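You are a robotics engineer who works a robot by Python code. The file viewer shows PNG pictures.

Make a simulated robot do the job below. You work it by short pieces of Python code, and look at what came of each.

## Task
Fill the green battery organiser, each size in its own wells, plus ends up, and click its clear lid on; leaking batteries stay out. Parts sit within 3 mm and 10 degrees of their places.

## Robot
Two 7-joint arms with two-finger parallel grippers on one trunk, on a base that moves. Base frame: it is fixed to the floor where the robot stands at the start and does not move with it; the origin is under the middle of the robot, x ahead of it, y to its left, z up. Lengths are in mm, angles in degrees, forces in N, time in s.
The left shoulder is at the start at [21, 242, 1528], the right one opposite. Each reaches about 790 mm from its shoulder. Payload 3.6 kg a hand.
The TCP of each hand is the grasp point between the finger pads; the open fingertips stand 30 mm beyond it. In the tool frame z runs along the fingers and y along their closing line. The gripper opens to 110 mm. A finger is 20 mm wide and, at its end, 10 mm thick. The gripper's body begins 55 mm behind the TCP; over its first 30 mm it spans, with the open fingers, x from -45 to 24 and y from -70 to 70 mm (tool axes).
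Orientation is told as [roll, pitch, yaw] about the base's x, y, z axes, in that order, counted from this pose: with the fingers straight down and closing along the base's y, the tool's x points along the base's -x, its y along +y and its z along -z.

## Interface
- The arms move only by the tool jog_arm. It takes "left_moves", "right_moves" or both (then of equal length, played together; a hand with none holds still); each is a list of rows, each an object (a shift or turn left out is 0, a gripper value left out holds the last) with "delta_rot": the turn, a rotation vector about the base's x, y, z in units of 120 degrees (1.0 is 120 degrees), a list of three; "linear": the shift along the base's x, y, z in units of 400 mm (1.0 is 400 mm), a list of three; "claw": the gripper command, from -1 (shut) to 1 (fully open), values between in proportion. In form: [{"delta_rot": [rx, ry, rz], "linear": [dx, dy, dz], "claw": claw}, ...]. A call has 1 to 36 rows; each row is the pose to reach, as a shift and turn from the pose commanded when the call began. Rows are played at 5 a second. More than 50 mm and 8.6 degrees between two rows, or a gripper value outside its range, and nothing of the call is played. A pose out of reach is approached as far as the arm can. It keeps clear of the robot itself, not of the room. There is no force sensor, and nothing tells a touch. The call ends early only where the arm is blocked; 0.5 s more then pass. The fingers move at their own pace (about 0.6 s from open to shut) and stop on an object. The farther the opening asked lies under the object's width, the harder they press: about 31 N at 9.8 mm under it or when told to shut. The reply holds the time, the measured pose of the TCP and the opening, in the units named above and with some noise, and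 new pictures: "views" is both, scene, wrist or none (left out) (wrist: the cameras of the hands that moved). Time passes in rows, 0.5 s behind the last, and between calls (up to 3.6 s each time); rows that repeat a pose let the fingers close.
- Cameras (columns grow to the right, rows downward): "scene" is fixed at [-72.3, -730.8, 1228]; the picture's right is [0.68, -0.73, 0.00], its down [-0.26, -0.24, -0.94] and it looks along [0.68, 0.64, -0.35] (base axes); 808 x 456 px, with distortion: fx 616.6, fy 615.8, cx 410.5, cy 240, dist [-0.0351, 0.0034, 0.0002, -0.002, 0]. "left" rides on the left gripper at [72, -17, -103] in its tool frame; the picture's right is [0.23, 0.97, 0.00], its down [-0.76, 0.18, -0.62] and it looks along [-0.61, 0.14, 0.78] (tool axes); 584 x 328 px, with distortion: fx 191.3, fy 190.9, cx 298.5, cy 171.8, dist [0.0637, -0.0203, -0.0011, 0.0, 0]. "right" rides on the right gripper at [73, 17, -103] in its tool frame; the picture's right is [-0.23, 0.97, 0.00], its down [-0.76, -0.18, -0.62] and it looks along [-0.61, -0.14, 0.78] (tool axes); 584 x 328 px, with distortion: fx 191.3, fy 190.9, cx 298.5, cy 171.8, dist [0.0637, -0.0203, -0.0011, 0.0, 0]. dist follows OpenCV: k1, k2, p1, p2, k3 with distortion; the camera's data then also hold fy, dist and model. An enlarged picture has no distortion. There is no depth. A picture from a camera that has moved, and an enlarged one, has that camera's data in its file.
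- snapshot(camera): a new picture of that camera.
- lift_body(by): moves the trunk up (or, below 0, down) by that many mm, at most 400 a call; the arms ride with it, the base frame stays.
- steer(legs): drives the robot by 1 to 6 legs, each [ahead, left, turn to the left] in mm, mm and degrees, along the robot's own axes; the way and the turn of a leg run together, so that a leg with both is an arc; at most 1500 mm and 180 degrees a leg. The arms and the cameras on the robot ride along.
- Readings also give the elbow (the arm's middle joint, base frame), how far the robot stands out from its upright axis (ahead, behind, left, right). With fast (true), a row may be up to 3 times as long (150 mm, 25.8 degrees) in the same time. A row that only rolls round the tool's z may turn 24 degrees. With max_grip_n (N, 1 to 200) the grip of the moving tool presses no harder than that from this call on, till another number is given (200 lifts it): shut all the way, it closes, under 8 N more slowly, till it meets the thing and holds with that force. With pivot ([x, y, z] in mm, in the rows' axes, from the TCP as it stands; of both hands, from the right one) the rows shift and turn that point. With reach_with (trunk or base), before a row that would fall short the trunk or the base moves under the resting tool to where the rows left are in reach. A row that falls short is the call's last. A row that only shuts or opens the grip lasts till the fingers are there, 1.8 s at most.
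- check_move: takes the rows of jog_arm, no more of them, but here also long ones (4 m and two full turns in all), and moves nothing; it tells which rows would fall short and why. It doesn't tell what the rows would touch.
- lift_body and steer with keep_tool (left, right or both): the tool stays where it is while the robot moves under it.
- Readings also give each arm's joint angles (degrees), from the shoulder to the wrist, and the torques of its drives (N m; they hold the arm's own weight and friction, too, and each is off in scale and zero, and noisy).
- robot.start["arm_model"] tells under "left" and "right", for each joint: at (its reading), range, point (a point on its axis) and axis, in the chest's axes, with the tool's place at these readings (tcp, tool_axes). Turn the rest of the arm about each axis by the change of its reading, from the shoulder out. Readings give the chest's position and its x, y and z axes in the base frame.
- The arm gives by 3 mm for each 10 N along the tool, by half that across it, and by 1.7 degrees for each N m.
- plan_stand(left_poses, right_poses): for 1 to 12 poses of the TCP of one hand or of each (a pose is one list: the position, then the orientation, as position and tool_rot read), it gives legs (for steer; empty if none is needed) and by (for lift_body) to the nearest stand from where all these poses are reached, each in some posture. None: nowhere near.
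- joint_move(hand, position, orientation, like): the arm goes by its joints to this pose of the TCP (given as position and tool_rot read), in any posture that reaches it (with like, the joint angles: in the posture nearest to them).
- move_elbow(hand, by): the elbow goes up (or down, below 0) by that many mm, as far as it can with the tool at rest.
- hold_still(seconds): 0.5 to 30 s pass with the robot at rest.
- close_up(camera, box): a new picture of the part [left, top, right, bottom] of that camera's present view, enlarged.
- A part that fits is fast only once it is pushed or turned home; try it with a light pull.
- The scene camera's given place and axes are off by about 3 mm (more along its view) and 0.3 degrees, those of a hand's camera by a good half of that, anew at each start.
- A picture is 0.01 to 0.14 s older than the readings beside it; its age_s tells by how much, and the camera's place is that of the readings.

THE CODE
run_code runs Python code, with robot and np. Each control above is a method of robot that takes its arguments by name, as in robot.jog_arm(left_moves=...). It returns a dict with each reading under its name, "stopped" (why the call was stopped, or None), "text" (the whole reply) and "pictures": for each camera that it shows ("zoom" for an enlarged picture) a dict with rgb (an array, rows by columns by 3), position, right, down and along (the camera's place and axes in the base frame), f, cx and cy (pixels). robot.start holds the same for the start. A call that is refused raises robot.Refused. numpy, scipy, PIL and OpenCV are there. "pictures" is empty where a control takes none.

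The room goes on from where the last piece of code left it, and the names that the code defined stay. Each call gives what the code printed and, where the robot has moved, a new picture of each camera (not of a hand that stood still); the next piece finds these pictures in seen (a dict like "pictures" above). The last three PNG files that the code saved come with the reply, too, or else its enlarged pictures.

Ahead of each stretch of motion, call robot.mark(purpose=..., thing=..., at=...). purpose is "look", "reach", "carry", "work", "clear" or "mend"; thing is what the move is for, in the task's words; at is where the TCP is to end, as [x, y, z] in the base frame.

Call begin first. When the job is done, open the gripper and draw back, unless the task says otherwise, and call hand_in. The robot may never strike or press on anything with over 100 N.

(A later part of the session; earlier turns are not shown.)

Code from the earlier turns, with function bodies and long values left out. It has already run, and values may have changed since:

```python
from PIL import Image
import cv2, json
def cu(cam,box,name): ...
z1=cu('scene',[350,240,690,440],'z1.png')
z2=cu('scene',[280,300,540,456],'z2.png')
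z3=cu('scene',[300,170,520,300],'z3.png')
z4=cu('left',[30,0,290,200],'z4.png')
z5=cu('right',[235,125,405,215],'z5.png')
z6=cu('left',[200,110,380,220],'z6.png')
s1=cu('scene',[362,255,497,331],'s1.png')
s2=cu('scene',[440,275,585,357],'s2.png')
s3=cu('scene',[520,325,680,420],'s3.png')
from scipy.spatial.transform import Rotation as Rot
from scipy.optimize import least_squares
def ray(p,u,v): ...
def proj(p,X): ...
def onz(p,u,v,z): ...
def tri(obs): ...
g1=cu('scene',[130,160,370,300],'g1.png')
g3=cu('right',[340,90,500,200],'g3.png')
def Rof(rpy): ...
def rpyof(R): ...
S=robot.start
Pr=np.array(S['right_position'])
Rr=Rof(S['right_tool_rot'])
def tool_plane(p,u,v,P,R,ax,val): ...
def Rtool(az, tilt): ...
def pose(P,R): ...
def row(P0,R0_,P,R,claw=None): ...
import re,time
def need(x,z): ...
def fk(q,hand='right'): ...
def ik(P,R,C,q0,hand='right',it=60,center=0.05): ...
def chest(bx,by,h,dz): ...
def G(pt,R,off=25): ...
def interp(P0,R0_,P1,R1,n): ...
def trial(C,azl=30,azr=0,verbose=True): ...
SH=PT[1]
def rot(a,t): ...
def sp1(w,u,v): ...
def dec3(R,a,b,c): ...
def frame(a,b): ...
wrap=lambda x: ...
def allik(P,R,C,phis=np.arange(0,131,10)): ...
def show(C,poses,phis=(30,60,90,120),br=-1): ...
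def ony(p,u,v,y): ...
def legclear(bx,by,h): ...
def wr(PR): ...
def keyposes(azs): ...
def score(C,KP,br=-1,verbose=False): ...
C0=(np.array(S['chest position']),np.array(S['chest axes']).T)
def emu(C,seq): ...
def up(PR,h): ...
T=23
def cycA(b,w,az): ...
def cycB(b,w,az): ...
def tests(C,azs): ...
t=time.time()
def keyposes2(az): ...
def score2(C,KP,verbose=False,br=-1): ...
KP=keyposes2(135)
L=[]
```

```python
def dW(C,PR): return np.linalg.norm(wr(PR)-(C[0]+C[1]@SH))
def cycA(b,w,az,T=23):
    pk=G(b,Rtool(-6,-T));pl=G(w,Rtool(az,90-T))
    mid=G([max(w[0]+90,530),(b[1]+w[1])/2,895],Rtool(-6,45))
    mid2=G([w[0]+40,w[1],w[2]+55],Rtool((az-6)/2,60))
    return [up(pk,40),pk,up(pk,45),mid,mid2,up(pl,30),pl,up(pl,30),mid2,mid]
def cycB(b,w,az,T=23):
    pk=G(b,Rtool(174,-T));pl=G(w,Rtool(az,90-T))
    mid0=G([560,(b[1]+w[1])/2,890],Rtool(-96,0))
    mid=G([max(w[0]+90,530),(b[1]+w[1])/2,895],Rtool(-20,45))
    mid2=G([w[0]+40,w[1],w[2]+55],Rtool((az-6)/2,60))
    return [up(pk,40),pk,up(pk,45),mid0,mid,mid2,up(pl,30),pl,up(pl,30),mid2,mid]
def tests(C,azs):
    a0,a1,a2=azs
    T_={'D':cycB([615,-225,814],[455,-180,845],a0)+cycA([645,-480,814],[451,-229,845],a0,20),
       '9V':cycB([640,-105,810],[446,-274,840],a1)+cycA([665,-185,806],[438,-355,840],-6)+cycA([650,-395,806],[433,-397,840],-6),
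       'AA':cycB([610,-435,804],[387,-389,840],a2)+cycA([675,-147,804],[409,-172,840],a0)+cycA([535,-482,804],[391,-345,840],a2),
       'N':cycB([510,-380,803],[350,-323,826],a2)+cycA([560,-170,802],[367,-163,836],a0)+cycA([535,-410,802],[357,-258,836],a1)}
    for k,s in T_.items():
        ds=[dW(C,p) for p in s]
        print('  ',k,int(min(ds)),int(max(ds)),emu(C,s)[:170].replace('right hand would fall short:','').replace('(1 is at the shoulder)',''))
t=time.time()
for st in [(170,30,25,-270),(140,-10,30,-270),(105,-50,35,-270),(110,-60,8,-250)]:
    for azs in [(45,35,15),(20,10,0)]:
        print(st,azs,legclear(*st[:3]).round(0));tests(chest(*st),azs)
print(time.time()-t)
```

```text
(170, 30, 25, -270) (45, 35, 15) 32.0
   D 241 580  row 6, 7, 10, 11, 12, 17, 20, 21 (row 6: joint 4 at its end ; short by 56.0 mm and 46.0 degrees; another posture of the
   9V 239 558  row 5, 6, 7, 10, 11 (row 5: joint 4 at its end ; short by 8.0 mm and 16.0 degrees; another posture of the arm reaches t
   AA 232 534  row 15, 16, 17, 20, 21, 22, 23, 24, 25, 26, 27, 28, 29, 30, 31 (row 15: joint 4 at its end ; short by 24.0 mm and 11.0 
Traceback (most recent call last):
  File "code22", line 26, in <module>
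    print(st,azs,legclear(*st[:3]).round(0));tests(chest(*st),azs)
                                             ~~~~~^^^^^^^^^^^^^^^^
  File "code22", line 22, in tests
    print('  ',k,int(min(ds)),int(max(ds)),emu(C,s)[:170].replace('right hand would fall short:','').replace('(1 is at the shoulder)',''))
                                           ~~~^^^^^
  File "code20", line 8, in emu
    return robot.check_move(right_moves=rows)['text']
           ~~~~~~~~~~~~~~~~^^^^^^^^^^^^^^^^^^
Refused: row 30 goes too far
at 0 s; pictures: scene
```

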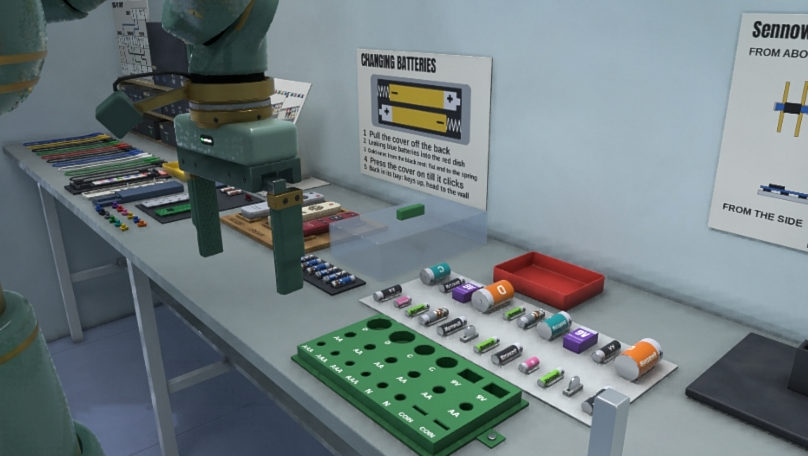

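```python
half=np.array([(205,0),(205,-100),(197,-170),(180,-215),(160,-248)])
def rz2(p,a): c_,s_=np.cos(np.radians(a)),np.sin(np.radians(a));return np.array(p)@np.array([[c_,s_],[-s_,c_]])
sec=np.vstack([(half*[1,-1])[::-1],half]);ol=np.vstack([rz2(sec,a_) for a_ in (0,-120,-240)]);ol=np.vstack([ol,ol[:1]])
outline=np.vstack([np.linspace(ol[i],ol[i+1],6) for i in range(len(ol)-1)])
def keyposes3(azs):
    return [('B D',G([610,-225,860],Rtool(174,-23))),('B N',G([505,-375,850],Rtool(174,-23))),('B AA',G([530,-100,850],Rtool(174,-23))),
     ('A D',G([642,-482,814],Rtool(-6,-20))),('A AA',G([669,-149,804],Rtool(-6,-20))),('A AA12',G([535,-482,830],Rtool(-6,-23))),('A N',G([560,-135,830],Rtool(-6,-23))),
     ('mid',G([530,-260,895],Rtool(-6,45))),('mid2',G([470,-230,905],Rtool(10,62))),
     ('pD1',G([455,-180,875],Rtool(azs[0],67))),('pAAA1',G([367,-165,862],Rtool(azs[0],67))),('pAAA4',G([355,-260,862],Rtool(azs[1],67))),('pN2',G([350,-323,826],Rtool(azs[2],67))),
     ('pAA6',G([387,-389,865],Rtool(azs[2],67))),('p9V',G([438,-355,870],Rtool(-6,67))),('p9V2',G([433,-397,840],Rtool(-6,67)))]
def score3(C,KP,verbose=False,br=-1):
    out=[]
    for nm,(P,R) in KP:
        res,d=allik(P,R,C,(30,45,60,75,90,105))
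        ms=[(min(mg,abs(q[5])-15),ph,q) for ph,q,mg,el in res if q[5]*br>=0 and q[2]<20 and q[1]<100 and q[0]<90]
        mm=max(ms,key=lambda x:x[0]) if ms else (-99,0,np.zeros(7))
        out.append(min(mm[0],(603-d)/1.5))
        if verbose: print(nm,round(d),mm[1],mm[2].round(0).astype(int),round(mm[0]),[(p_,int(m_)) for m_,p_,_ in ms])
    return min(out)
t=time.time();KP=keyposes3((40,30,20));L=[]
for h in (25,35,45,55):
  for by in (-130,-90,-50,-10,30):
    bm=max([x for x in range(0,191,5) if legclear(x,by,h)>=25])
    for bx in (bm,bm-30):
     for dz in (-160,-200,-240,-280):
        L.append((round(float(score3(chest(bx,by,h,dz),KP)),1),bx,by,h,dz))
L.sort(reverse=True);print(L[:12],time.time()-t)
for l in L[:2]: C=chest(*l[1:]);print(l,C[0]+C[1]@SH);score3(C,KP,True)
```

```text
[(12.6, 190, -50, 55, -160), (8.5, 160, -50, 55, -160), (8.2, 85, -90, 35, -240), (6.9, 70, -130, 45, -240), (6.6, 190, -10, 55, -160), (6.2, 70, -90, 45, -240), (5.0, 150, -10, 25, -240), (4.9, 160, -10, 35, -200), (4.9, 90, -130, 55, -160), (4.4, 120, -50, 35, -200), (4.4, 120, -50, 35, -240), (3.9, 160, -50, 55, -200)] 10.067099809646606
(12.6, 190, -50, 55, -160) [ 399.04 -172.32 1368.3 ]
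B D 338 75 [-44  74 -32 123  16 -72 158] 14 [(30, 6), (45, 6), (60, 9), (75, 14), (90, -1)]
B N 375 90 [ -24   74  -90  114  -13  -81 -159] 13 [(75, -1), (90, 13), (105, 13)]
B AA 334 30 [-38  24 -18 124  13 -97 122] 20 [(30, 20), (45, 20), (60, 19), (75, 5), (90, -7), (105, 4)]
A D 570 105 [   8   73 -123   49 -143  -51  150] 21 [(30, 3), (45, -2), (60, -5), (75, -12), (90, 0), (105, 21)]
A AA 499 60 [ -10   61  -30   79  102  -70 -107] 55 [(30, 48), (45, 50), (60, 55), (75, 43), (90, 31), (105, 20)]
A AA12 515 90 [ -22   80  -90   74 -151  -32  136] 13 [(75, -14), (90, 12), (105, 6)]
A N 420 60 [-25  61 -22 103  91 -69 -88] 41 [(30, 34), (45, 35), (60, 40), (75, 39), (90, 25), (105, 11)]
mid 330 75 [ -38   60  -59  125    2 -120    9] 19 [(45, 1), (60, 10), (75, 19), (90, 19), (105, 19)]
mid2 391 75 [ -38   44  -69  110  -18 -136    8] 28 [(45, 4), (60, 14), (75, 28), (90, 0)]
pD1 441 90 [ -22   46  -90   97  -37 -124   -1] 40 [(30, 1), (45, 7), (60, 16), (75, 28), (90, 40), (105, 20)]
pAAA1 476 90 [ -26   32  -90   87  -38 -128   -2] 36 [(30, 4), (45, 10), (60, 18), (75, 28), (90, 35), (105, 15)]
pAAA4 509 75 [ -43   27  -73   76  -45 -128   12] 23 [(30, 1), (45, 6), (60, 14), (75, 22), (90, 17)]
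pN2 559 75 [ -41   19  -74   55  -30 -135   35] 25 [(30, 8), (45, 12), (60, 18), (75, 24), (90, 15), (105, -5)]
pAA6 544 75 [ -48   29  -73   62  -28 -138   42] 18 [(30, 0), (45, 4), (60, 10), (75, 17), (90, 8)]
p9V 472 60 [ -51   31  -54   88  -21 -132   28] 15 [(30, 0), (45, 6), (60, 14), (75, 12)]
p9V2 515 75 [ -41   32  -72   74   -1 -140   49] 24 [(30, 4), (45, 9), (60, 16), (75, 23), (90, 7)]
(8.5, 160, -50, 55, -160) [ 369.04 -172.32 1368.3 ]
B D 351 75 [-47  75 -25 120  18 -67 153] 19 [(30, 9), (45, 7), (60, 8), (75, 18), (90, 3)]
B N 378 90 [ -22   78  -90  114  -14  -76 -160] 12 [(75, -3), (90, 12), (105, 6)]
B AA 339 30 [-36  27 -15 123  18 -96 120] 21 [(30, 21), (45, 21), (60, 21), (75, 9), (90, -3), (105, 0)]
A D 587 105 [   3   69 -117   37 -146  -60  159] 13 [(30, 0), (45, -3), (60, -6), (75, -13), (90, 0), (105, 12)]
A AA 520 60 [  -3   61  -33   72  106  -73 -111] 58 [(30, 54), (45, 56), (60, 57), (75, 46), (90, 36), (105, 23)]
A AA12 529 105 [  18   76 -139   69 -132  -42  132] 8 [(75, -12), (90, 6), (105, 8)]
A N 438 60 [-22  62 -22  98  96 -71 -93] 44 [(30, 38), (45, 39), (60, 44), (75, 41), (90, 27), (105, 13)]
mid 329 75 [ -39   63  -55  125    3 -114    6] 19 [(45, 1), (60, 9), (75, 18), (90, 18), (105, 18)]
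mid2 383 75 [ -37   48  -67  112  -17 -132    7] 29 [(45, 5), (60, 14), (75, 29), (90, 7)]
pD1 436 90 [ -20   50  -90   99  -37 -121   -1] 43 [(30, 2), (45, 7), (60, 16), (75, 29), (90, 43), (105, 23)]
pAAA1 465 90 [ -24   36  -90   90  -37 -126   -3] 38 [(30, 4), (45, 10), (60, 19), (75, 29), (90, 37), (105, 17)]
pAAA4 497 75 [ -42   32  -72   80  -45 -126   10] 24 [(30, 0), (45, 6), (60, 14), (75, 23), (90, 20)]
pN2 547 75 [ -41   24  -74   61  -31 -132   32] 25 [(30, 7), (45, 12), (60, 18), (75, 25), (90, 17), (105, -3)]
pAA6 534 75 [ -48   33  -72   67  -29 -135   39] 18 [(45, 3), (60, 10), (75, 18), (90, 11)]
p9V 463 75 [ -40   40  -70   91    4 -147   44] 17 [(30, 0), (45, 6), (60, 14), (75, 16)]
p9V2 507 75 [ -40   36  -71   77   -2 -137   46] 26 [(30, 4), (45, 9), (60, 16), (75, 26), (90, 12), (105, -5)]
at 0 s; pictures: none, as the robot has not moved
```

```python
t=time.time()
for azs in ((40,30,20),(55,40,25)):
  KP=keyposes3(azs);KL=[k for k in KP if k[0] in('A D','A AA')];KH=[k for k in KP if k[0] not in('A D','A AA')];L=[]
  for h in (-10,0,10,20,30):
    for by in (-130,-90,-50,-10):
      bm=max([x for x in range(0,191,5) if legclear(x,by,h)>=25])
      for bx in (bm,bm-25):
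        hi=max((round(float(score3(chest(bx,by,h,dz),KH)),1),dz) for dz in (-180,-210,-240,-270))
        lo=max((round(float(score3(chest(bx,by,h,dz),KL)),1),dz) for dz in (-300,-350,-400,-450))
        body=min(np.hypot(*(wr(k[1])[:2]-[bx,by])) for k in KH)
        L.append((min(hi[0],lo[0]),bx,by,h,hi,lo,int(body)))
  L.sort(reverse=True);print(azs,time.time()-t)
  for l in L[:8]: print('  ',l)
l=L[0];C=chest(*l[1:4],l[4][1]);print(C[0]+C[1]@SH);score3(C,KH,True);score3(chest(*l[1:4],l[5][1]),KL,True)
```

```text
(40, 30, 20) 10.282655954360962
   (24.2, 65, -90, 30, (24.2, -180), (32.0, -400), 251)
   (24.0, 110, -90, 20, (24.0, -180), (32.5, -400), 228)
   (23.7, 85, -130, 30, (23.7, -180), (31.5, -400), 208)
   (22.8, 135, -50, 10, (22.8, -180), (34.1, -400), 255)
   (22.2, 115, -50, 20, (22.2, -180), (33.4, -400), 262)
   (21.8, 80, -50, 30, (21.8, -180), (32.3, -400), 277)
   (21.4, 90, -90, 30, (21.4, -180), (39.6, -350), 237)
   (20.0, 135, -10, 20, (20.0, -180), (33.3, -400), 293)
(55, 40, 25) 20.190099000930786
   (24.2, 65, -90, 30, (24.2, -180), (32.0, -400), 278)
   (24.0, 110, -90, 20, (24.0, -180), (32.5, -400), 244)
   (23.7, 85, -130, 30, (23.7, -180), (31.5, -400), 238)
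   (22.8, 135, -50, 10, (22.8, -180), (34.1, -400), 259)
   (22.2, 115, -50, 20, (22.2, -180), (33.4, -400), 271)
   (21.8, 80, -50, 30, (21.8, -180), (32.3, -400), 294)
   (21.4, 90, -90, 30, (21.4, -180), (39.6, -350), 259)
   (20.0, 135, -10, 20, (20.0, -180), (33.3, -400), 293)
[ 202.76 -289.21 1348.3 ]
B D 441 30 [  1  30 -12  97  39 -91  79] 47 [(30, 46), (45, 46), (60, 46), (75, 46), (90, 46), (105, 29)]
B N 379 75 [-25  75 -30 113  30 -57 113] 31 [(30, 28), (45, 27), (60, 29), (75, 30), (90, 30)]
B AA 435 45 [  11   26  -39   99   37 -102  107] 45 [(30, 39), (45, 45), (60, 45), (75, 44), (90, 36), (105, 28)]
A AA12 562 30 [   3   51   -3   53   96 -111 -136] 36 [(30, 35), (45, 34), (60, 31), (75, 27), (90, 22), (105, 15)]
A N 564 60 [  40   31  -55   52  103 -102 -101] 50 [(30, 44), (45, 49), (60, 50), (75, 50), (90, 41), (105, 30)]
mid 352 30 [-26  29 -10 120   2 -78 -89] 24 [(30, 24), (45, 24), (60, 24), (75, 24), (90, 24), (105, 24)]
mid2 353 30 [-40  26 -15 120 -43 -51 -82] 24 [(30, 24), (45, 24), (60, 24), (75, 24), (90, 24), (105, 24)]
pD1 417 90 [ 14  65 -90 104 -72 -54 -28] 39 [(30, -2), (45, -1), (60, 10), (75, 24), (90, 38), (105, 24)]
pAAA1 407 90 [  4  59 -90 106 -68 -63 -36] 38 [(30, -8), (45, 6), (60, 19), (75, 33), (90, 37), (105, 29)]
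pAAA4 414 90 [ -7  61 -90 104 -61 -85 -22] 40 [(30, 9), (45, 13), (60, 21), (75, 36), (90, 39), (105, 27)]
pN2 455 90 [ -11   55  -90   93  -48 -101   -6] 51 [(30, 11), (45, 15), (60, 24), (75, 37), (90, 50), (105, 32)]
pAA6 439 90 [ -12   68  -90   98  -50 -100    2] 46 [(30, 2), (45, 5), (60, 12), (75, 27), (90, 46), (105, 22)]
p9V 399 75 [ -20   57  -62  108  -23 -106  -13] 36 [(30, 17), (45, 21), (60, 30), (75, 35), (90, 35), (105, 29)]
p9V2 434 90 [  -2   59  -90   99  -11 -115    8] 45 [(30, 16), (45, 21), (60, 29), (75, 43), (90, 44), (105, 29)]
A D 541 75 [  31   79  -33   64  132 -123 -122] 32 [(45, 10), (60, 27), (75, 31), (90, 26)]
A AA 536 75 [  70   47  -69   66  131 -121  -86] 33 [(45, 13), (60, 29), (75, 33), (90, 27)]
at 0 s; pictures: none, as the robot has not moved
```

```python
def cycA(b,w,az,T=23,zc=885):
    pk=G(b,Rtool(-6,-T));pl=G(w,Rtool(az,90-T))
    mid=G([560,(b[1]+w[1])/2,zc-10],Rtool(-6,45))
    mid2=G([500,w[1],zc],Rtool((az-6)/2,90-T))
    return [up(pk,25),pk,up(pk,35),mid,mid2,up(pl,30),pl,up(pl,30),mid2,mid]
def cycB(b,w,az,T=23,zc=885):
    pk=G(b,Rtool(174,-T));pl=G(w,Rtool(az,90-T))
    mid0=G([570,(b[1]+w[1])/2,870],Rtool(-96,0))
    mid=G([560,(b[1]+w[1])/2,zc-10],Rtool(-20,45))
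    mid2=G([500,w[1],zc],Rtool((az-6)/2,90-T))
    return [up(pk,25),pk,up(pk,35),mid0,mid,mid2,up(pl,30),pl,up(pl,30),mid2,mid]
def rep(C,k,s):
    ds=[dW(C,p) for p in s]
    print('  ',k,int(min(ds)),int(max(ds)),emu(C,s)[:170].replace('right hand would fall short:','').replace('(1 is at the shoulder)',''))
for st in [(90,-90,30),(110,-50,30),(140,-10,30)]:
    print(st)
    C=chest(*st,-275)
    rep(C,'D',cycB([610,-225,814],[455,-180,848],30)+cycA([642,-482,814],[451,-229,848],30,21))
    rep(C,'9V',cycB([640,-105,810],[446,-274,840],30)+cycA([663,-187,806],[438,-355,840],-6,21))
    rep(C,'9V2',cycB([640,-105,810],[446,-274,840],30)+cycA([645,-397,806],[433,-397,840],-6,21)+[G([669,-149,804],Rtool(-6,-20))])
    C=chest(*st,-200)
    rep(C,'AA',cycB([610,-435,804],[387,-389,840],20,23,905)+cycA([535,-482,804],[409,-172,840],35,23,905))
    rep(C,'N',cycB([510,-380,803],[350,-323,826],20,23,905)+cycA([560,-170,802],[367,-163,836],35,23,905))
```

```text
(90, -90, 30)
   D 294 581 every row is in reach
   9V 291 575 every row is in reach
   9V2 296 585 every row is in reach
   AA 335 547  row 18 (row 18: the arm would meet the robot's body; short by 18.0 mm and 0.0 degrees; another posture of the arm reaches the last pose; with
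   N 339 541  row 20 (row 20: joint 3, 5 at its end ; short by 92.0 mm and 231.0 degrees; another posture of the arm reaches the last
(110, -50, 30)
   D 291 580 every row is in reach
   9V 277 552 every row is in reach
   9V2 297 560 every row is in reach
   AA 329 549 every row is in reach
   N 332 519  row 20 (row 20: joint 3, 6 at its end ; short by 14.0 mm and 40.0 degrees; another posture of the arm reaches the last 
(140, -10, 30)
   D 272 574 every row is in reach
   9V 265 523 every row is in reach
   9V2 275 544 every row is in reach
   AA 326 549 every row is in reach
   N 315 492 every row is in reach
at 0 s; pictures: scene
```

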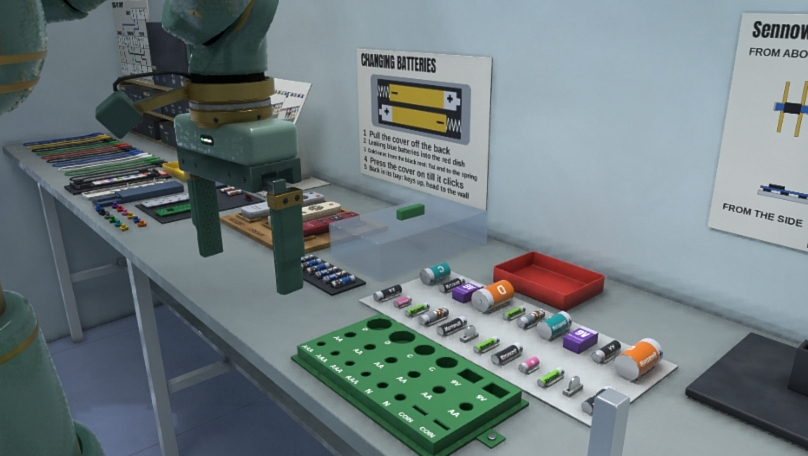

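```python
print(legclear(120,-25,30),legclear(111,-55,30))
robot.mark(purpose='reach',thing='D battery',at=[431,-180,1048])
r=robot.steer(legs=[[109,-54,30]]);print(r['text'])
```

```text
37.83596172955043 20.615528128088304
clock: 2.4
left_position: [428.7, 130.6, 1149.6]
left_tool_rot: [0.0, 0.1, 30.2]
left_opening: 109.8
left_joint angles: [26.5, -4.5, -48.8, 91.6, 76.4, -145.8, 112.0]
left_joint torques: [10.91, -6.63, 1.77, 5.07, 0.01, 0.06, 0.02]
left_elbow: [168.9, 233.1, 1256.0]
right_position: [427.1, -179.9, 1047.5]
right_tool_rot: [-0.1, 0.1, 30.3]
right_opening: 109.9
right_joint angles: [-4.4, 59.8, -47.9, 122.8, 57.8, -85.4, 80.0]
right_joint torques: [2.86, 7.24, 3.0, 3.92, -0.01, 0.03, 0.03]
right_elbow: [388.9, -443.8, 1349.1]
trunk travel left (down, up): [-641.0, 122.0]
robot x, y, heading: [114.1, -24.3, 30.2]
stands out: [406.0, 320.0, 302.0, 577.0]
chest position: [118.2, -22.3, 1528.0]
chest axes: [[0.8647, 0.5022, -0.0051], [-0.5022, 0.8647, 0.0003], [0.0045, 0.0023, 1.0]]
at 2 s; pictures: scene, right, left
```

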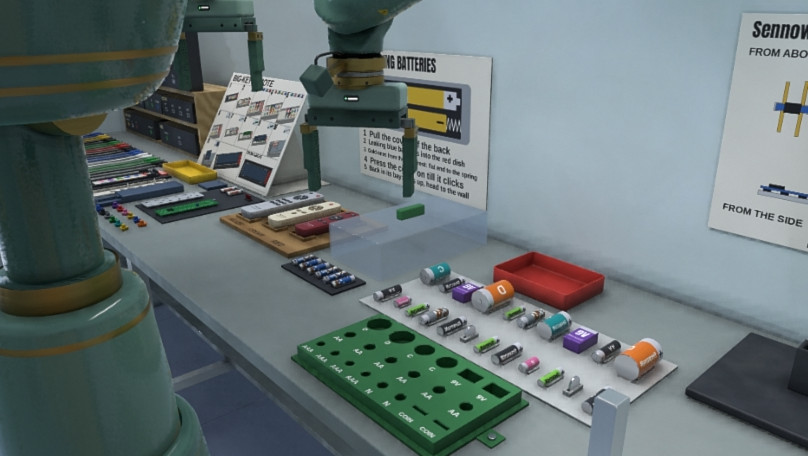

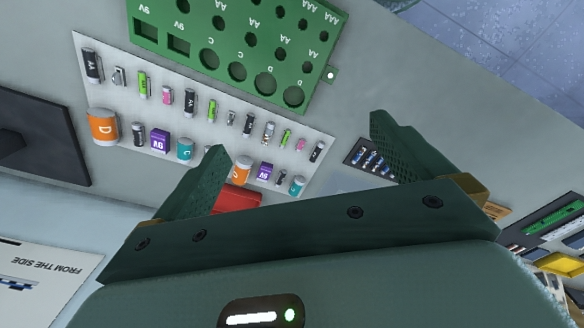

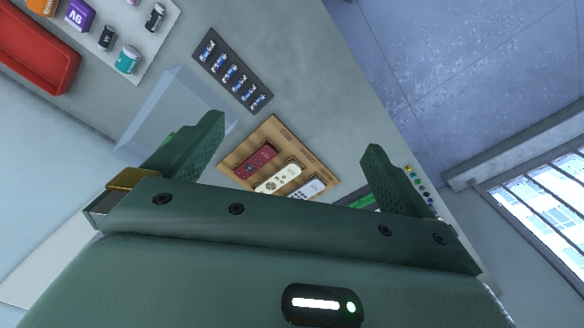

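```python
def zoom(cam,box):
    r=robot.close_up(camera=cam,box=[int(round(v)) for v in box]);p=r['pictures']['zoom'];p['cam']=cam;return p
def save(p,name): Image.fromarray(p['rgb'] if isinstance(p,dict) else p).save(name)
last=r
for i in range(3):
    r_=robot.snapshot(camera='right');print(r_.keys(),r_['pictures']['right']['position'],r_['pictures']['right']['along'].round(4).tolist(),r_['text'][:200])
V1=[zoom('right',b_) for b_ in ([120,0,260,100],[230,0,370,120],[70,25,210,165],[170,80,345,205])]
print([ (p['position'],p['f']) for p in V1])
save(V1[1],'a.png');save(V1[2],'b.png');save(V1[3],'c.png')
```

```text
dict_keys(['stopped', 'text', 'taken', 'pictures']) [ 357.1 -202.9 1151.8] [0.5948, 0.1822, -0.783] taken
dict_keys(['stopped', 'text', 'taken', 'pictures']) [ 357.1 -202.9 1151.8] [0.5948, 0.1822, -0.783] taken
dict_keys(['stopped', 'text', 'taken', 'pictures']) [ 357.1 -202.9 1151.8] [0.5948, 0.1822, -0.783] taken
[(array([ 357.1, -202.9, 1151.8]), 647.8), (array([ 357.1, -202.9, 1151.8]), 546.9), (array([ 357.1, -202.9, 1151.8]), 462.5), (array([ 357.1, -202.9, 1151.8]), 506.5)]
at 2 s; pictures: a.png, b.png, c.png
```

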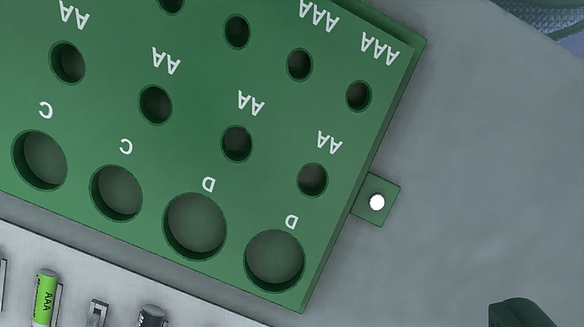

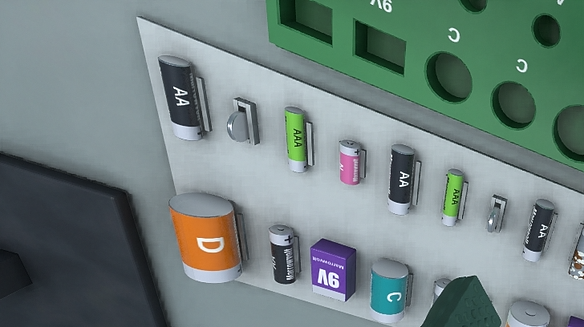

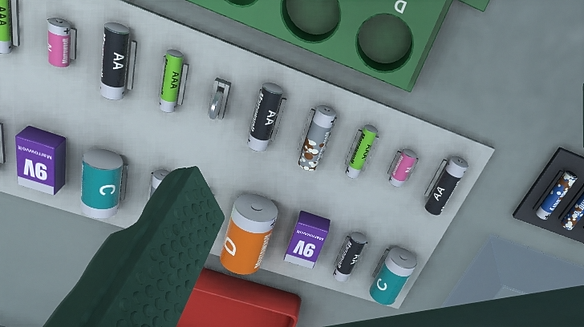

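```python
SZ={'scene':(808,456),'right':(584,328),'left':(584,328)}
def tiles(cam,pts,zf=5,full=None):
    # enlarged pictures covering the given 3D points
    p=robot.snapshot(camera=cam)['pictures'][cam];W,H=SZ[cam]
    pts=np.array(pts,float);X=pts-p['position'];dep=X@p['along']
    ok=(dep>20)&(np.hypot(X@p['right'],X@p['down'])<2.0*dep)
    uv=proj(p,pts[ok]);uv=uv[(uv[:,0]>0)&(uv[:,0]<W)&(uv[:,1]>0)&(uv[:,1]<H)]
    w,h=W/zf,H/zf;out=[];todo=uv.copy()
    while len(todo):
        u0=todo[:,0].min();col=todo[todo[:,0]<u0+w*0.9];v0=col[:,1].min()
        l=np.clip(u0-0.05*w,0,W-w);t_=np.clip(v0-0.05*h,0,H-h)
        out.append(zoom(cam,[l,t_,l+w,t_+h]))
        todo=todo[~((todo[:,0]>=l-1e-6)&(todo[:,0]<=l+w*0.96+(w if l>=W-w else 0))&(todo[:,1]>=t_-1e-6)&(todo[:,1]<=t_+h*0.96+(h if t_>=H-h else 0)))]
    return out,p
def sample(tl,X,pose=None):
    # colour of 3D points X (...,3) from a set of tiles
    sh=X.shape[:-1];Xf=X.reshape(-1,3);out=np.zeros(sh+(3,),np.float32);best=np.zeros(sh)
    for p in tl:
        q=p if pose is None else {**p,**pose}
        uv=proj(q,Xf).reshape(sh+(2,)).astype(np.float32);H,W=p['rgb'].shape[:2]
        dep=((Xf-q['position'])@q['along']).reshape(sh)
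        m_=np.minimum(np.minimum(uv[...,0],W-1-uv[...,0]),np.minimum(uv[...,1],H-1-uv[...,1]))*(dep>0)
        m_=np.where(m_>0,np.minimum(m_,30)+m_*1e-3+p['f']/50,0)
        im=cv2.remap(p['rgb'],uv[...,0],uv[...,1],cv2.INTER_LINEAR).astype(np.float32)
        s=m_>best;out[s]=im[s];best[s]=m_[s]
    return out,best>0
YAW=-6.3
def ex(y=None): y=np.radians(YAW if y is None else y);return np.array([np.cos(y),np.sin(y),0]),np.array([-np.sin(y),np.cos(y),0])
def grid(c,su,sv,res,yaw=None):
    # picture: up = away from the robot (u), left = +v
    eu,ev=ex(yaw);i=(np.arange(int(su/res))-(int(su/res)-1)/2)*res;j=(np.arange(int(sv/res))-(int(sv/res)-1)/2)*res
    return np.array(c,float)-i[:,None,None]*eu-j[None,:,None]*ev
OC=np.array([400,-282,817.]);MC=np.array([588,-295,803.])
t=time.time()
VS,_=tiles('scene',np.vstack([grid(OC,150,290,10).reshape(-1,3),grid(MC,190,450,10).reshape(-1,3)]),5.5)
V1,_=tiles('right',np.vstack([grid(OC,150,290,10).reshape(-1,3),grid(MC,190,450,10).reshape(-1,3)]),5.5)
print(len(VS),len(V1),time.time()-t)
g=grid(OC,160,300,0.25)
save(sample(VS,g)[0].astype(np.uint8),'a.png');save(sample(V1,g)[0].astype(np.uint8),'b.png')
save(sample(V1,grid(MC,200,460,0.33))[0].astype(np.uint8),'c.png')
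```

```text
9 18 30.33079481124878
at 2 s; pictures: a.png, b.png, c.png
```

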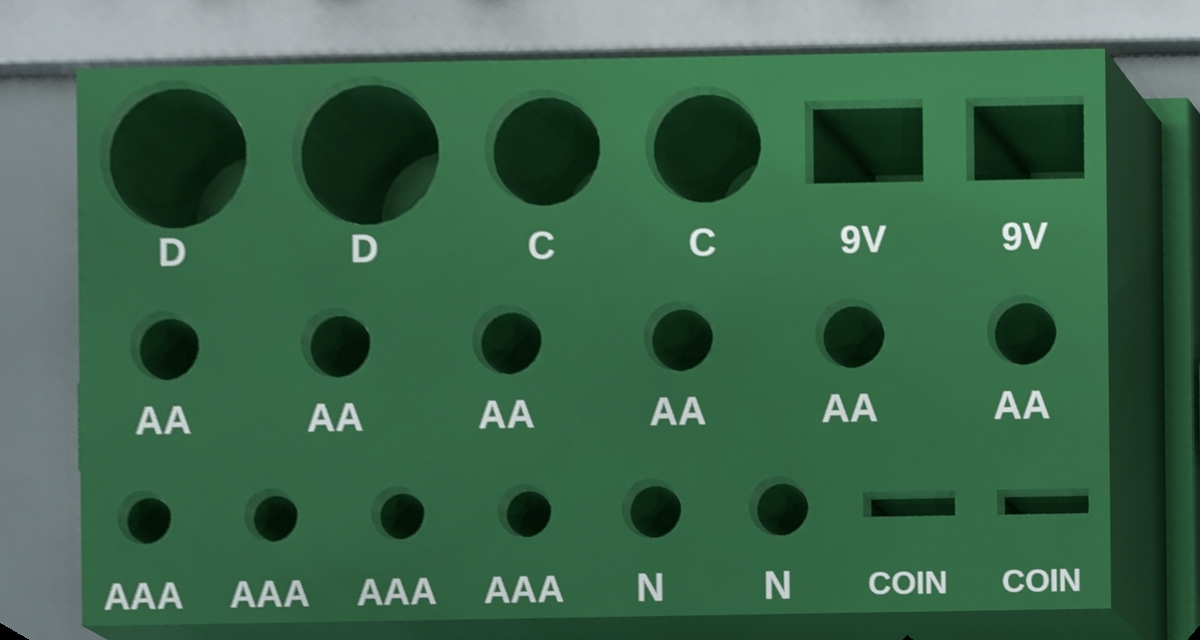

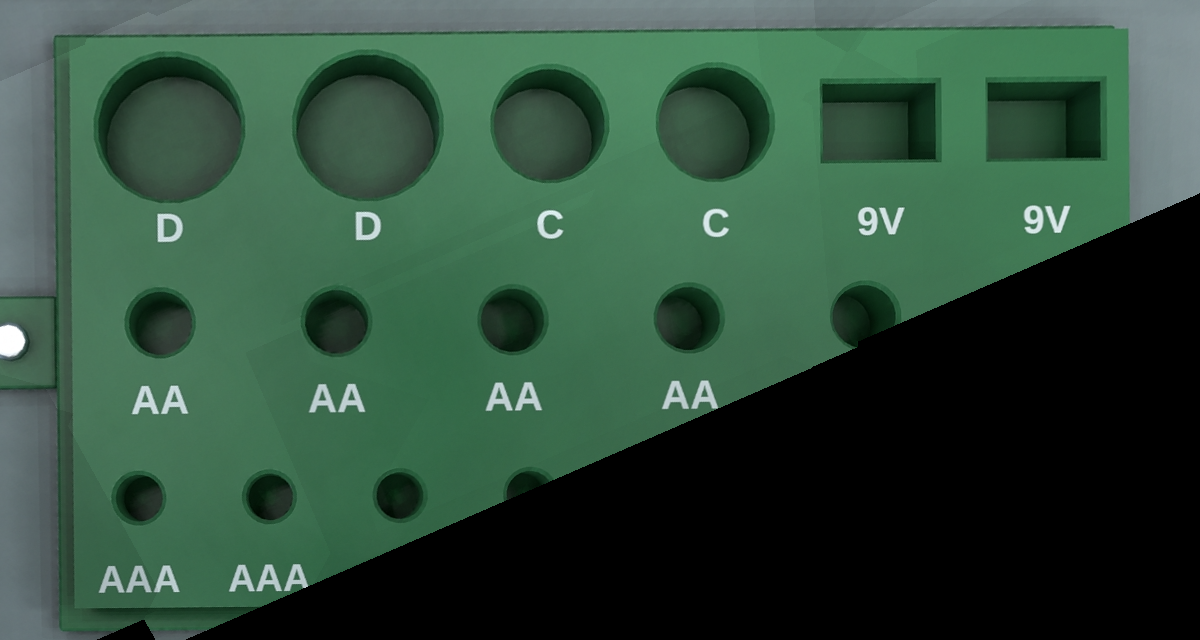

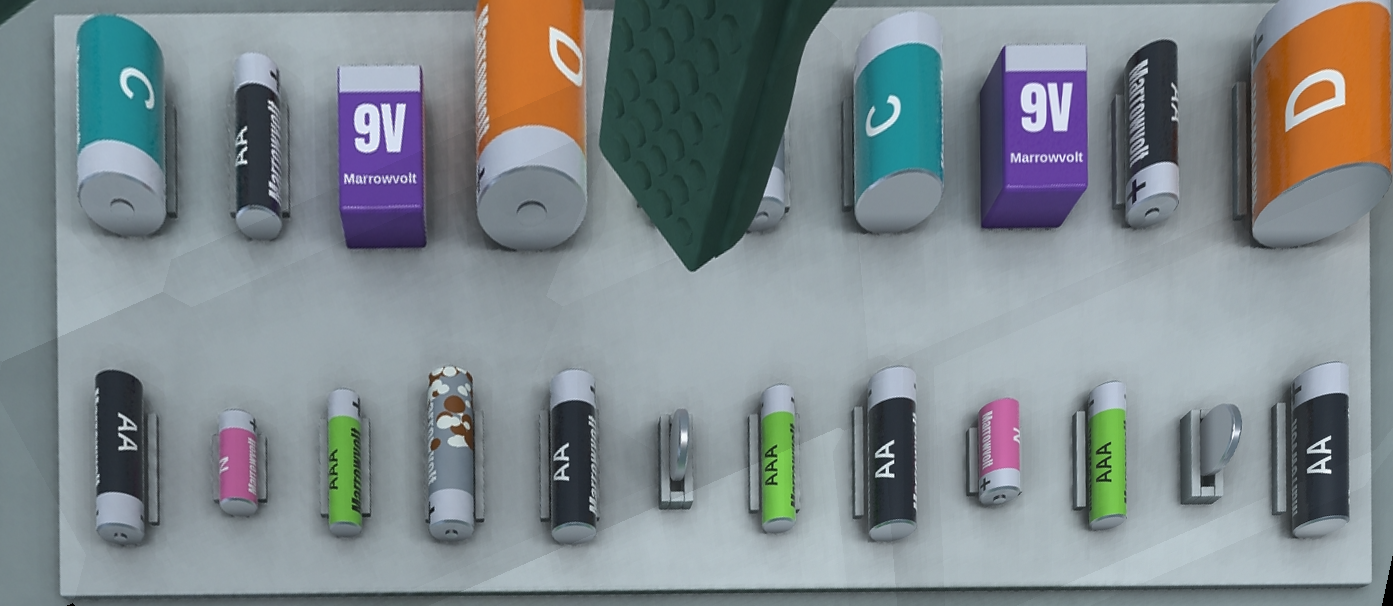

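```python
LAB={'D1':(173,252),'D2':(364,248),'C1':(541,245),'C2':(702,242),'V1':(863,239),'V2':(1025,236),
'AA1':(163,420),'AA2':(335,417),'AA3':(506,414),'AA4':(678,411),'AA5':(850,408),'AA6':(1022,405),
'T1':(144,596),'T2':(270,594),'T3':(397,591),'T4':(524,589),'N1':(650,587),'N2':(777,585),'K1':(907,583),'K2':(1041,580)}
g=grid(OC,160,300,0.25)
LP={k:g[v[1],v[0]].copy() for k,v in LAB.items()}
LW={k:{'D':5,'C':5,'V':7.5,'A':8.5,'T':11.5,'N':5,'K':11.5}[k[0]] for k in LAB}
CAL={c_:np.zeros(6) for c_ in ('scene','right','left')}
def Rc(p): return np.stack([p['right'],p['down'],p['along']],1)
def cpose(p,cam=None,extra=None):
    x=CAL[cam or p['cam']]+(0 if extra is None else extra);R=Rc(p);R2=R@Rot.from_rotvec(x[3:],degrees=True).as_matrix()
    return {'position':p['position']+R@x[:3],'right':R2[:,0],'down':R2[:,1],'along':R2[:,2]}
def cor(p,cam=None): return {**p,**cpose(p,cam)}
def findlab(tl,k,search=7):
    cp=cpose(tl[0]);c_=LP[k].copy()
    for it,pad in enumerate((search,2.0,0.6,0.6)):
        gg=grid(c_,2*(5+pad),2*(LW[k]+pad),0.15);im,ok=sample(tl,gg,cp)
        if ok.mean()<(0.999 if it>1 else 0.6): return None
        r_=im[...,0];bg=np.percentile(r_[ok],45);hi=np.percentile(r_[ok],99)
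        if hi-bg<50: return None
        w=np.clip(((r_-bg)/(hi-bg)-0.25)/0.5,0,1)*ok
        c_=(gg*w[...,None]).sum((0,1))/w.sum()
    area=w.sum()*0.15**2
    d=np.stack([cp['right'],cp['down'],cp['along']])@(c_-cp['position'])
    return d/np.linalg.norm(d),area,c_
VIEWS={};OBS=[];AREA={}
def addview(name,tl,keys=None,search=7,tol=0.2):
    VIEWS[name]=tl[0];n=[]
    OBS[:]=[o for o in OBS if o[0]!=name]
    for k in keys or LAB:
        f=findlab(tl,k,search)
        if f is None: continue
        if name=='S': AREA[k]=f[1]
        if abs(f[1]/AREA[k]-1)<tol: OBS.append((name,k,f[0]));n.append(k)
    print(name,n)
for p in (z4,z6): p['cam']='left'
for p in (z5,g3): p['cam']='right'
for p in (g1,z1,z2,z3,s1,s2,s3): p['cam']='scene'
addview('S',VS,search=1);addview('R1',V1);addview('R0',[z5,g3]);addview('L0',[z4])
FIX=[]  # (view, known 3D point, direction in camera)
def dirc(p,u,v): d=np.array([(u-p['cx'])/p['f'],(v-p['cy'])/p['f'],1]);return d/np.linalg.norm(d)
def ba(verbose=True):
    keys=list(LP);vs=[v for v in VIEWS if VIEWS[v]['cam']!='scene'];cams=list(CAL)
    def unpack(x):
        cal={c_:x[6*i:6*i+6] for i,c_ in enumerate(cams)};o=18
        pts={k:np.r_[x[o+1+2*i:o+3+2*i],x[o]] for i,k in enumerate(keys)};o+=1+2*len(keys)
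        return cal,pts,{v:x[o+6*i:o+6*i+6] for i,v in enumerate(vs)}
    def res(x,raw=False):
        cal,pts,ve=unpack(x);out=[];ps={}
        for v,p in VIEWS.items():
            e=cal[p['cam']]+ve.get(v,0);R=Rc(p);ps[v]=(p['position']+R@e[:3],R@Rot.from_rotvec(e[3:],degrees=True).as_matrix())
        for v,k,d in OBS:
            X=ps[v][1].T@(pts[k]-ps[v][0]);out.append((X-d*(X@d))/0.1)
        for v,X0,d,sg in FIX:
            X=ps[v][1].T@(X0-ps[v][0]);out.append((X-d*(X@d))/sg)
        if raw: return np.array(out)
        out+= [cal['scene']/[3,3,5,.3,.3,.3],cal['right']/[1.8,1.8,2.5,.18,.18,.18],cal['left']/[1.8,1.8,2.5,.18,.18,.18]]
        out+= [e/[.25,.25,.25,.06,.06,.06] for e in ve.values()]
        return np.concatenate(out)
    x0=np.r_[np.concatenate([CAL[c_] for c_ in cams]),LP[keys[0]][2],np.concatenate([LP[k][:2] for k in keys]),np.zeros(6*len(vs))]
    s=least_squares(res,x0,loss='soft_l1',f_scale=3)
    cal,pts,ve=unpack(s.x);CAL.update(cal);LP.update(pts)
    sd=np.sqrt(np.diag(np.linalg.inv(s.jac.T@s.jac)))
    if verbose:
        for i,c_ in enumerate(cams): print(c_,CAL[c_],'sd',sd[6*i:6*i+6])
        print('z',pts['D1'][2].round(2),'D1',pts['D1'],'sd',sd[18:21]);rr=res(s.x,True)
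        for v in VIEWS:
            e=[np.linalg.norm(r_)*0.1 for r_,o in zip(rr,OBS) if o[0]==v]
            if e: print(v,len(e),'rms',np.sqrt(np.mean(np.square(e))).round(2),'max',np.max(e).round(2),ve.get(v))
        if FIX: print('fix',[round(float(np.linalg.norm(r_)*f[3]),2) for r_,f in zip(rr[len(OBS):],FIX)])
    return ve
ve=ba()
hs=zoom('scene',[285,110,435,205]);save(hs,'a.png')
```

```text
S ['D1', 'D2', 'C1', 'C2', 'V1', 'V2', 'AA1', 'AA2', 'AA3', 'AA4', 'AA5', 'AA6', 'T1', 'T2', 'T3', 'T4', 'N1', 'N2', 'K1', 'K2']
R1 ['D1', 'D2', 'C1', 'C2', 'V1', 'V2', 'AA1', 'AA2', 'AA3', 'T1']
R0 ['D1', 'D2', 'C1', 'C2', 'V1', 'V2', 'AA1', 'AA2', 'AA3', 'AA4', 'AA5', 'AA6', 'T2', 'T3', 'T4', 'N1', 'N2', 'K1', 'K2']
L0 []
scene [ 1.94 -0.74 -8.59  0.29  0.05  0.28] sd [2.17 1.87 3.21 0.05 0.12 0.06]
right [ 2.36 -0.86  0.16  0.07  0.01 -0.05] sd [1.55 1.36 1.73 0.09 0.1  0.11]
left [-0.  0.  0.  0.  0.  0.] sd [1.8  1.8  2.5  0.18 0.18 0.18]
z 819.73 D1 [ 432.29 -175.83  819.73] sd [2.15 1.54 1.55]
S 20 rms 0.03 max 0.09 None
R1 10 rms 0.03 max 0.05 [-0.01  0.02 -0.09  0.01 -0.03  0.05]
R0 19 rms 0.03 max 0.06 [ 0.05 -0.03  0.09 -0.    0.03 -0.06]
at 2 s; pictures: a.png
```

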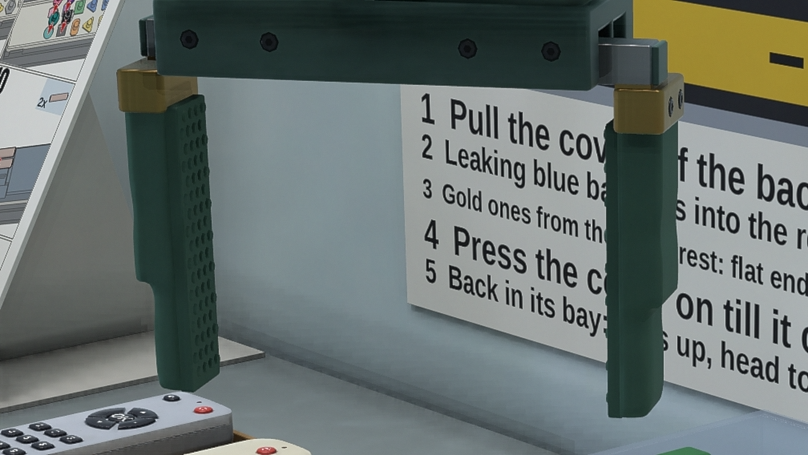

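```python
def state(r,hand='right'): return np.array(r[hand+'_position']),Rof(r[hand+'_tool_rot'])
def draw(p,segs,col=(255,0,0),scale=1,img=None,cam=None):
    im=np.ascontiguousarray(cv2.resize(p['rgb'],None,fx=scale,fy=scale,interpolation=cv2.INTER_CUBIC)) if img is None else img
    q=cor(p,cam)
    for s in segs:
        s=np.array(s,float)
        if ((s-q['position'])@q['along']).min()<5: continue
        uv=(proj(q,s)+0.5)*scale-0.5
        cv2.polylines(im,[np.round(np.clip(uv,-1e5,1e5)*16).astype(np.int32)],False,col,1,cv2.LINE_AA,4)
    return im
def fingers(P,R,op):
    out=[]
    for s in (1,-1):
        for y in (op/2,op/2+10): out.append([P+R@[x,s*y,z] for x,z in ((10,0),(10,30),(-10,30),(-10,0))])
        out.append([P+R@[10,s*y,30] for y in (op/2,op/2+10)])
    return out
P1,R1=state(last)
save(draw(hs,fingers(P1,R1,110),scale=1.5),'a.png');save(draw(g1,fingers(Pr,Rr,110),scale=1.5),'b.png')
f1=zoom('right',[345,95,455,165]);f2=zoom('right',[160,130,270,200])
save(np.vstack([draw(f1,fingers(P1,R1,110),scale=1.5),draw(f2,fingers(P1,R1,110),scale=1.5)]),'c.png')
```

```text
at 2 s; pictures: a.png, b.png, c.png
```

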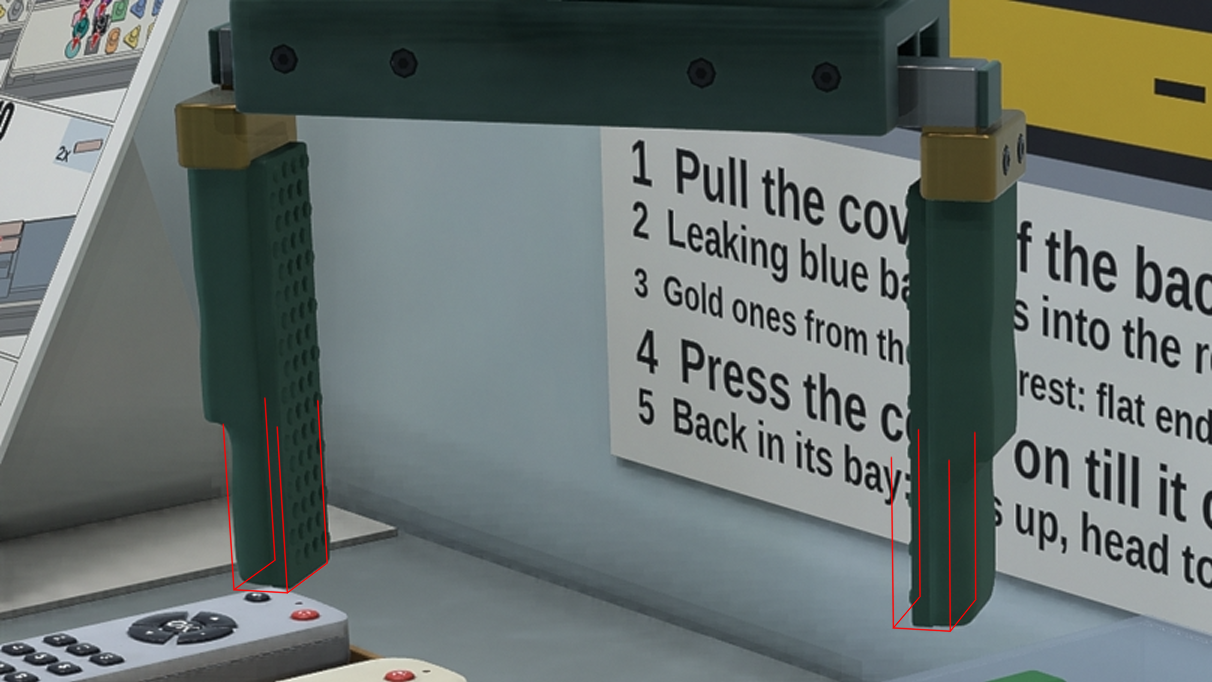

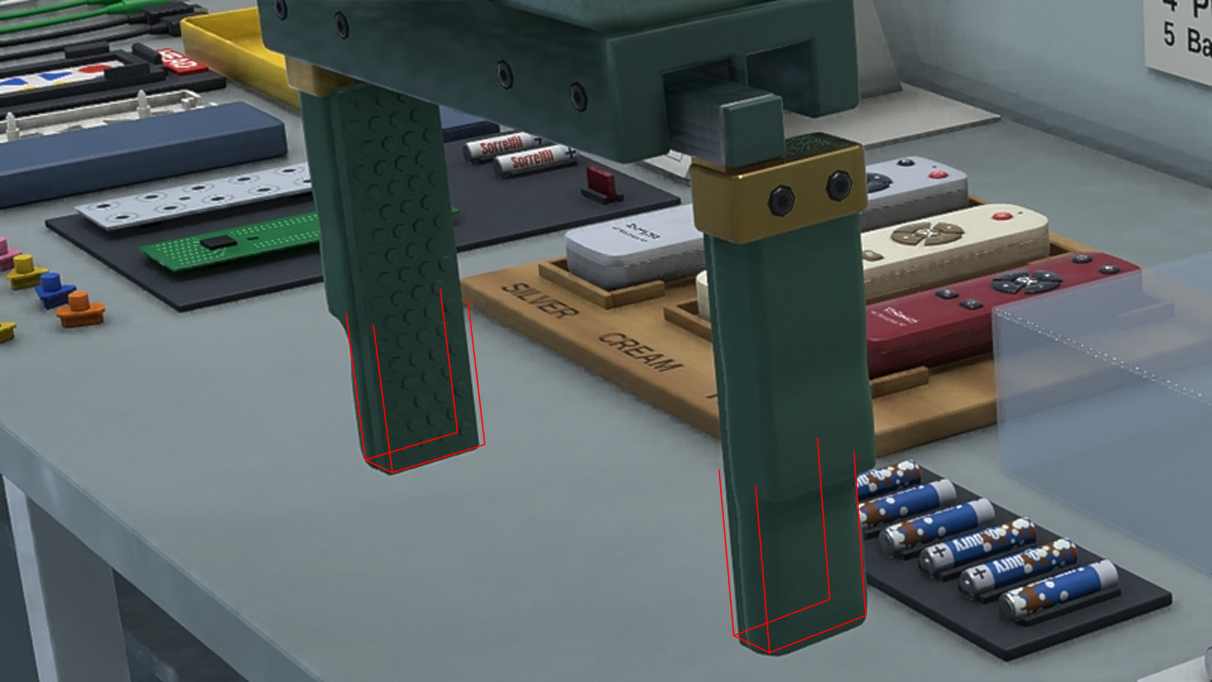

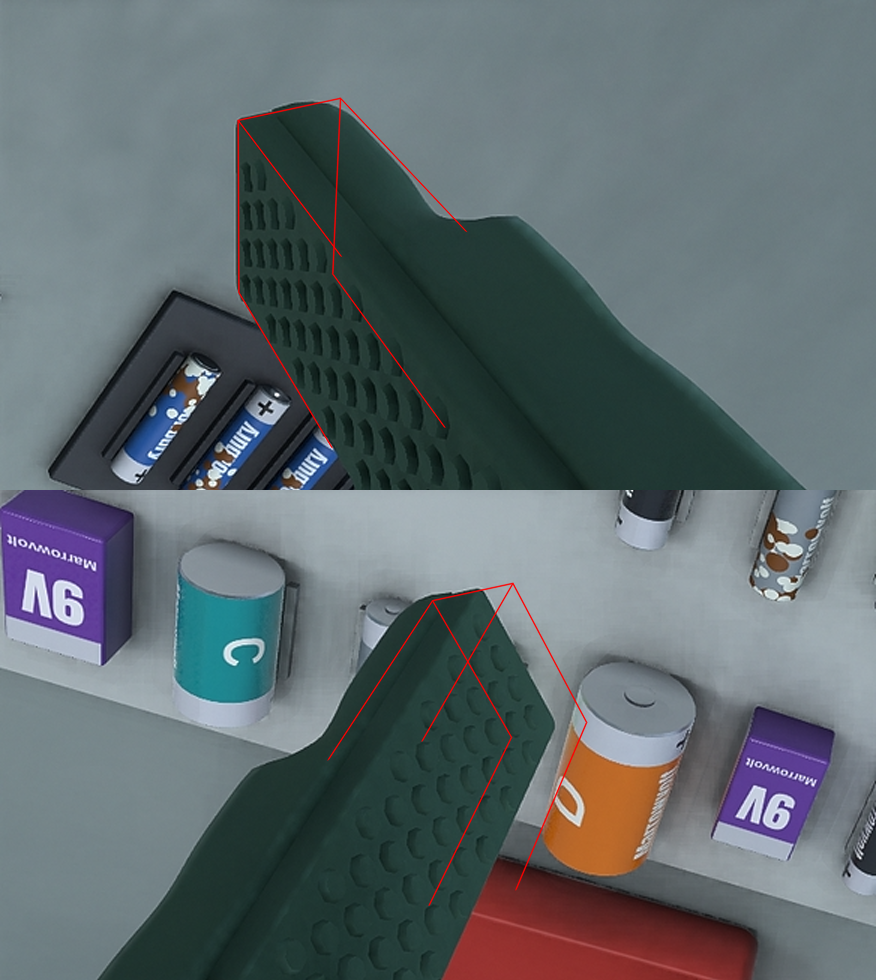

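```python
sc=[zoom('right',[u-49,v-27,u+49,v+28]) for u,v in ((142,243),(199,235),(355,212),(432,202))]
save(np.vstack([np.hstack([sc[0]['rgb'],sc[1]['rgb']]),np.hstack([sc[2]['rgb'],sc[3]['rgb']])]),'a.png')
```

```text
at 2 s; pictures: a.png
```

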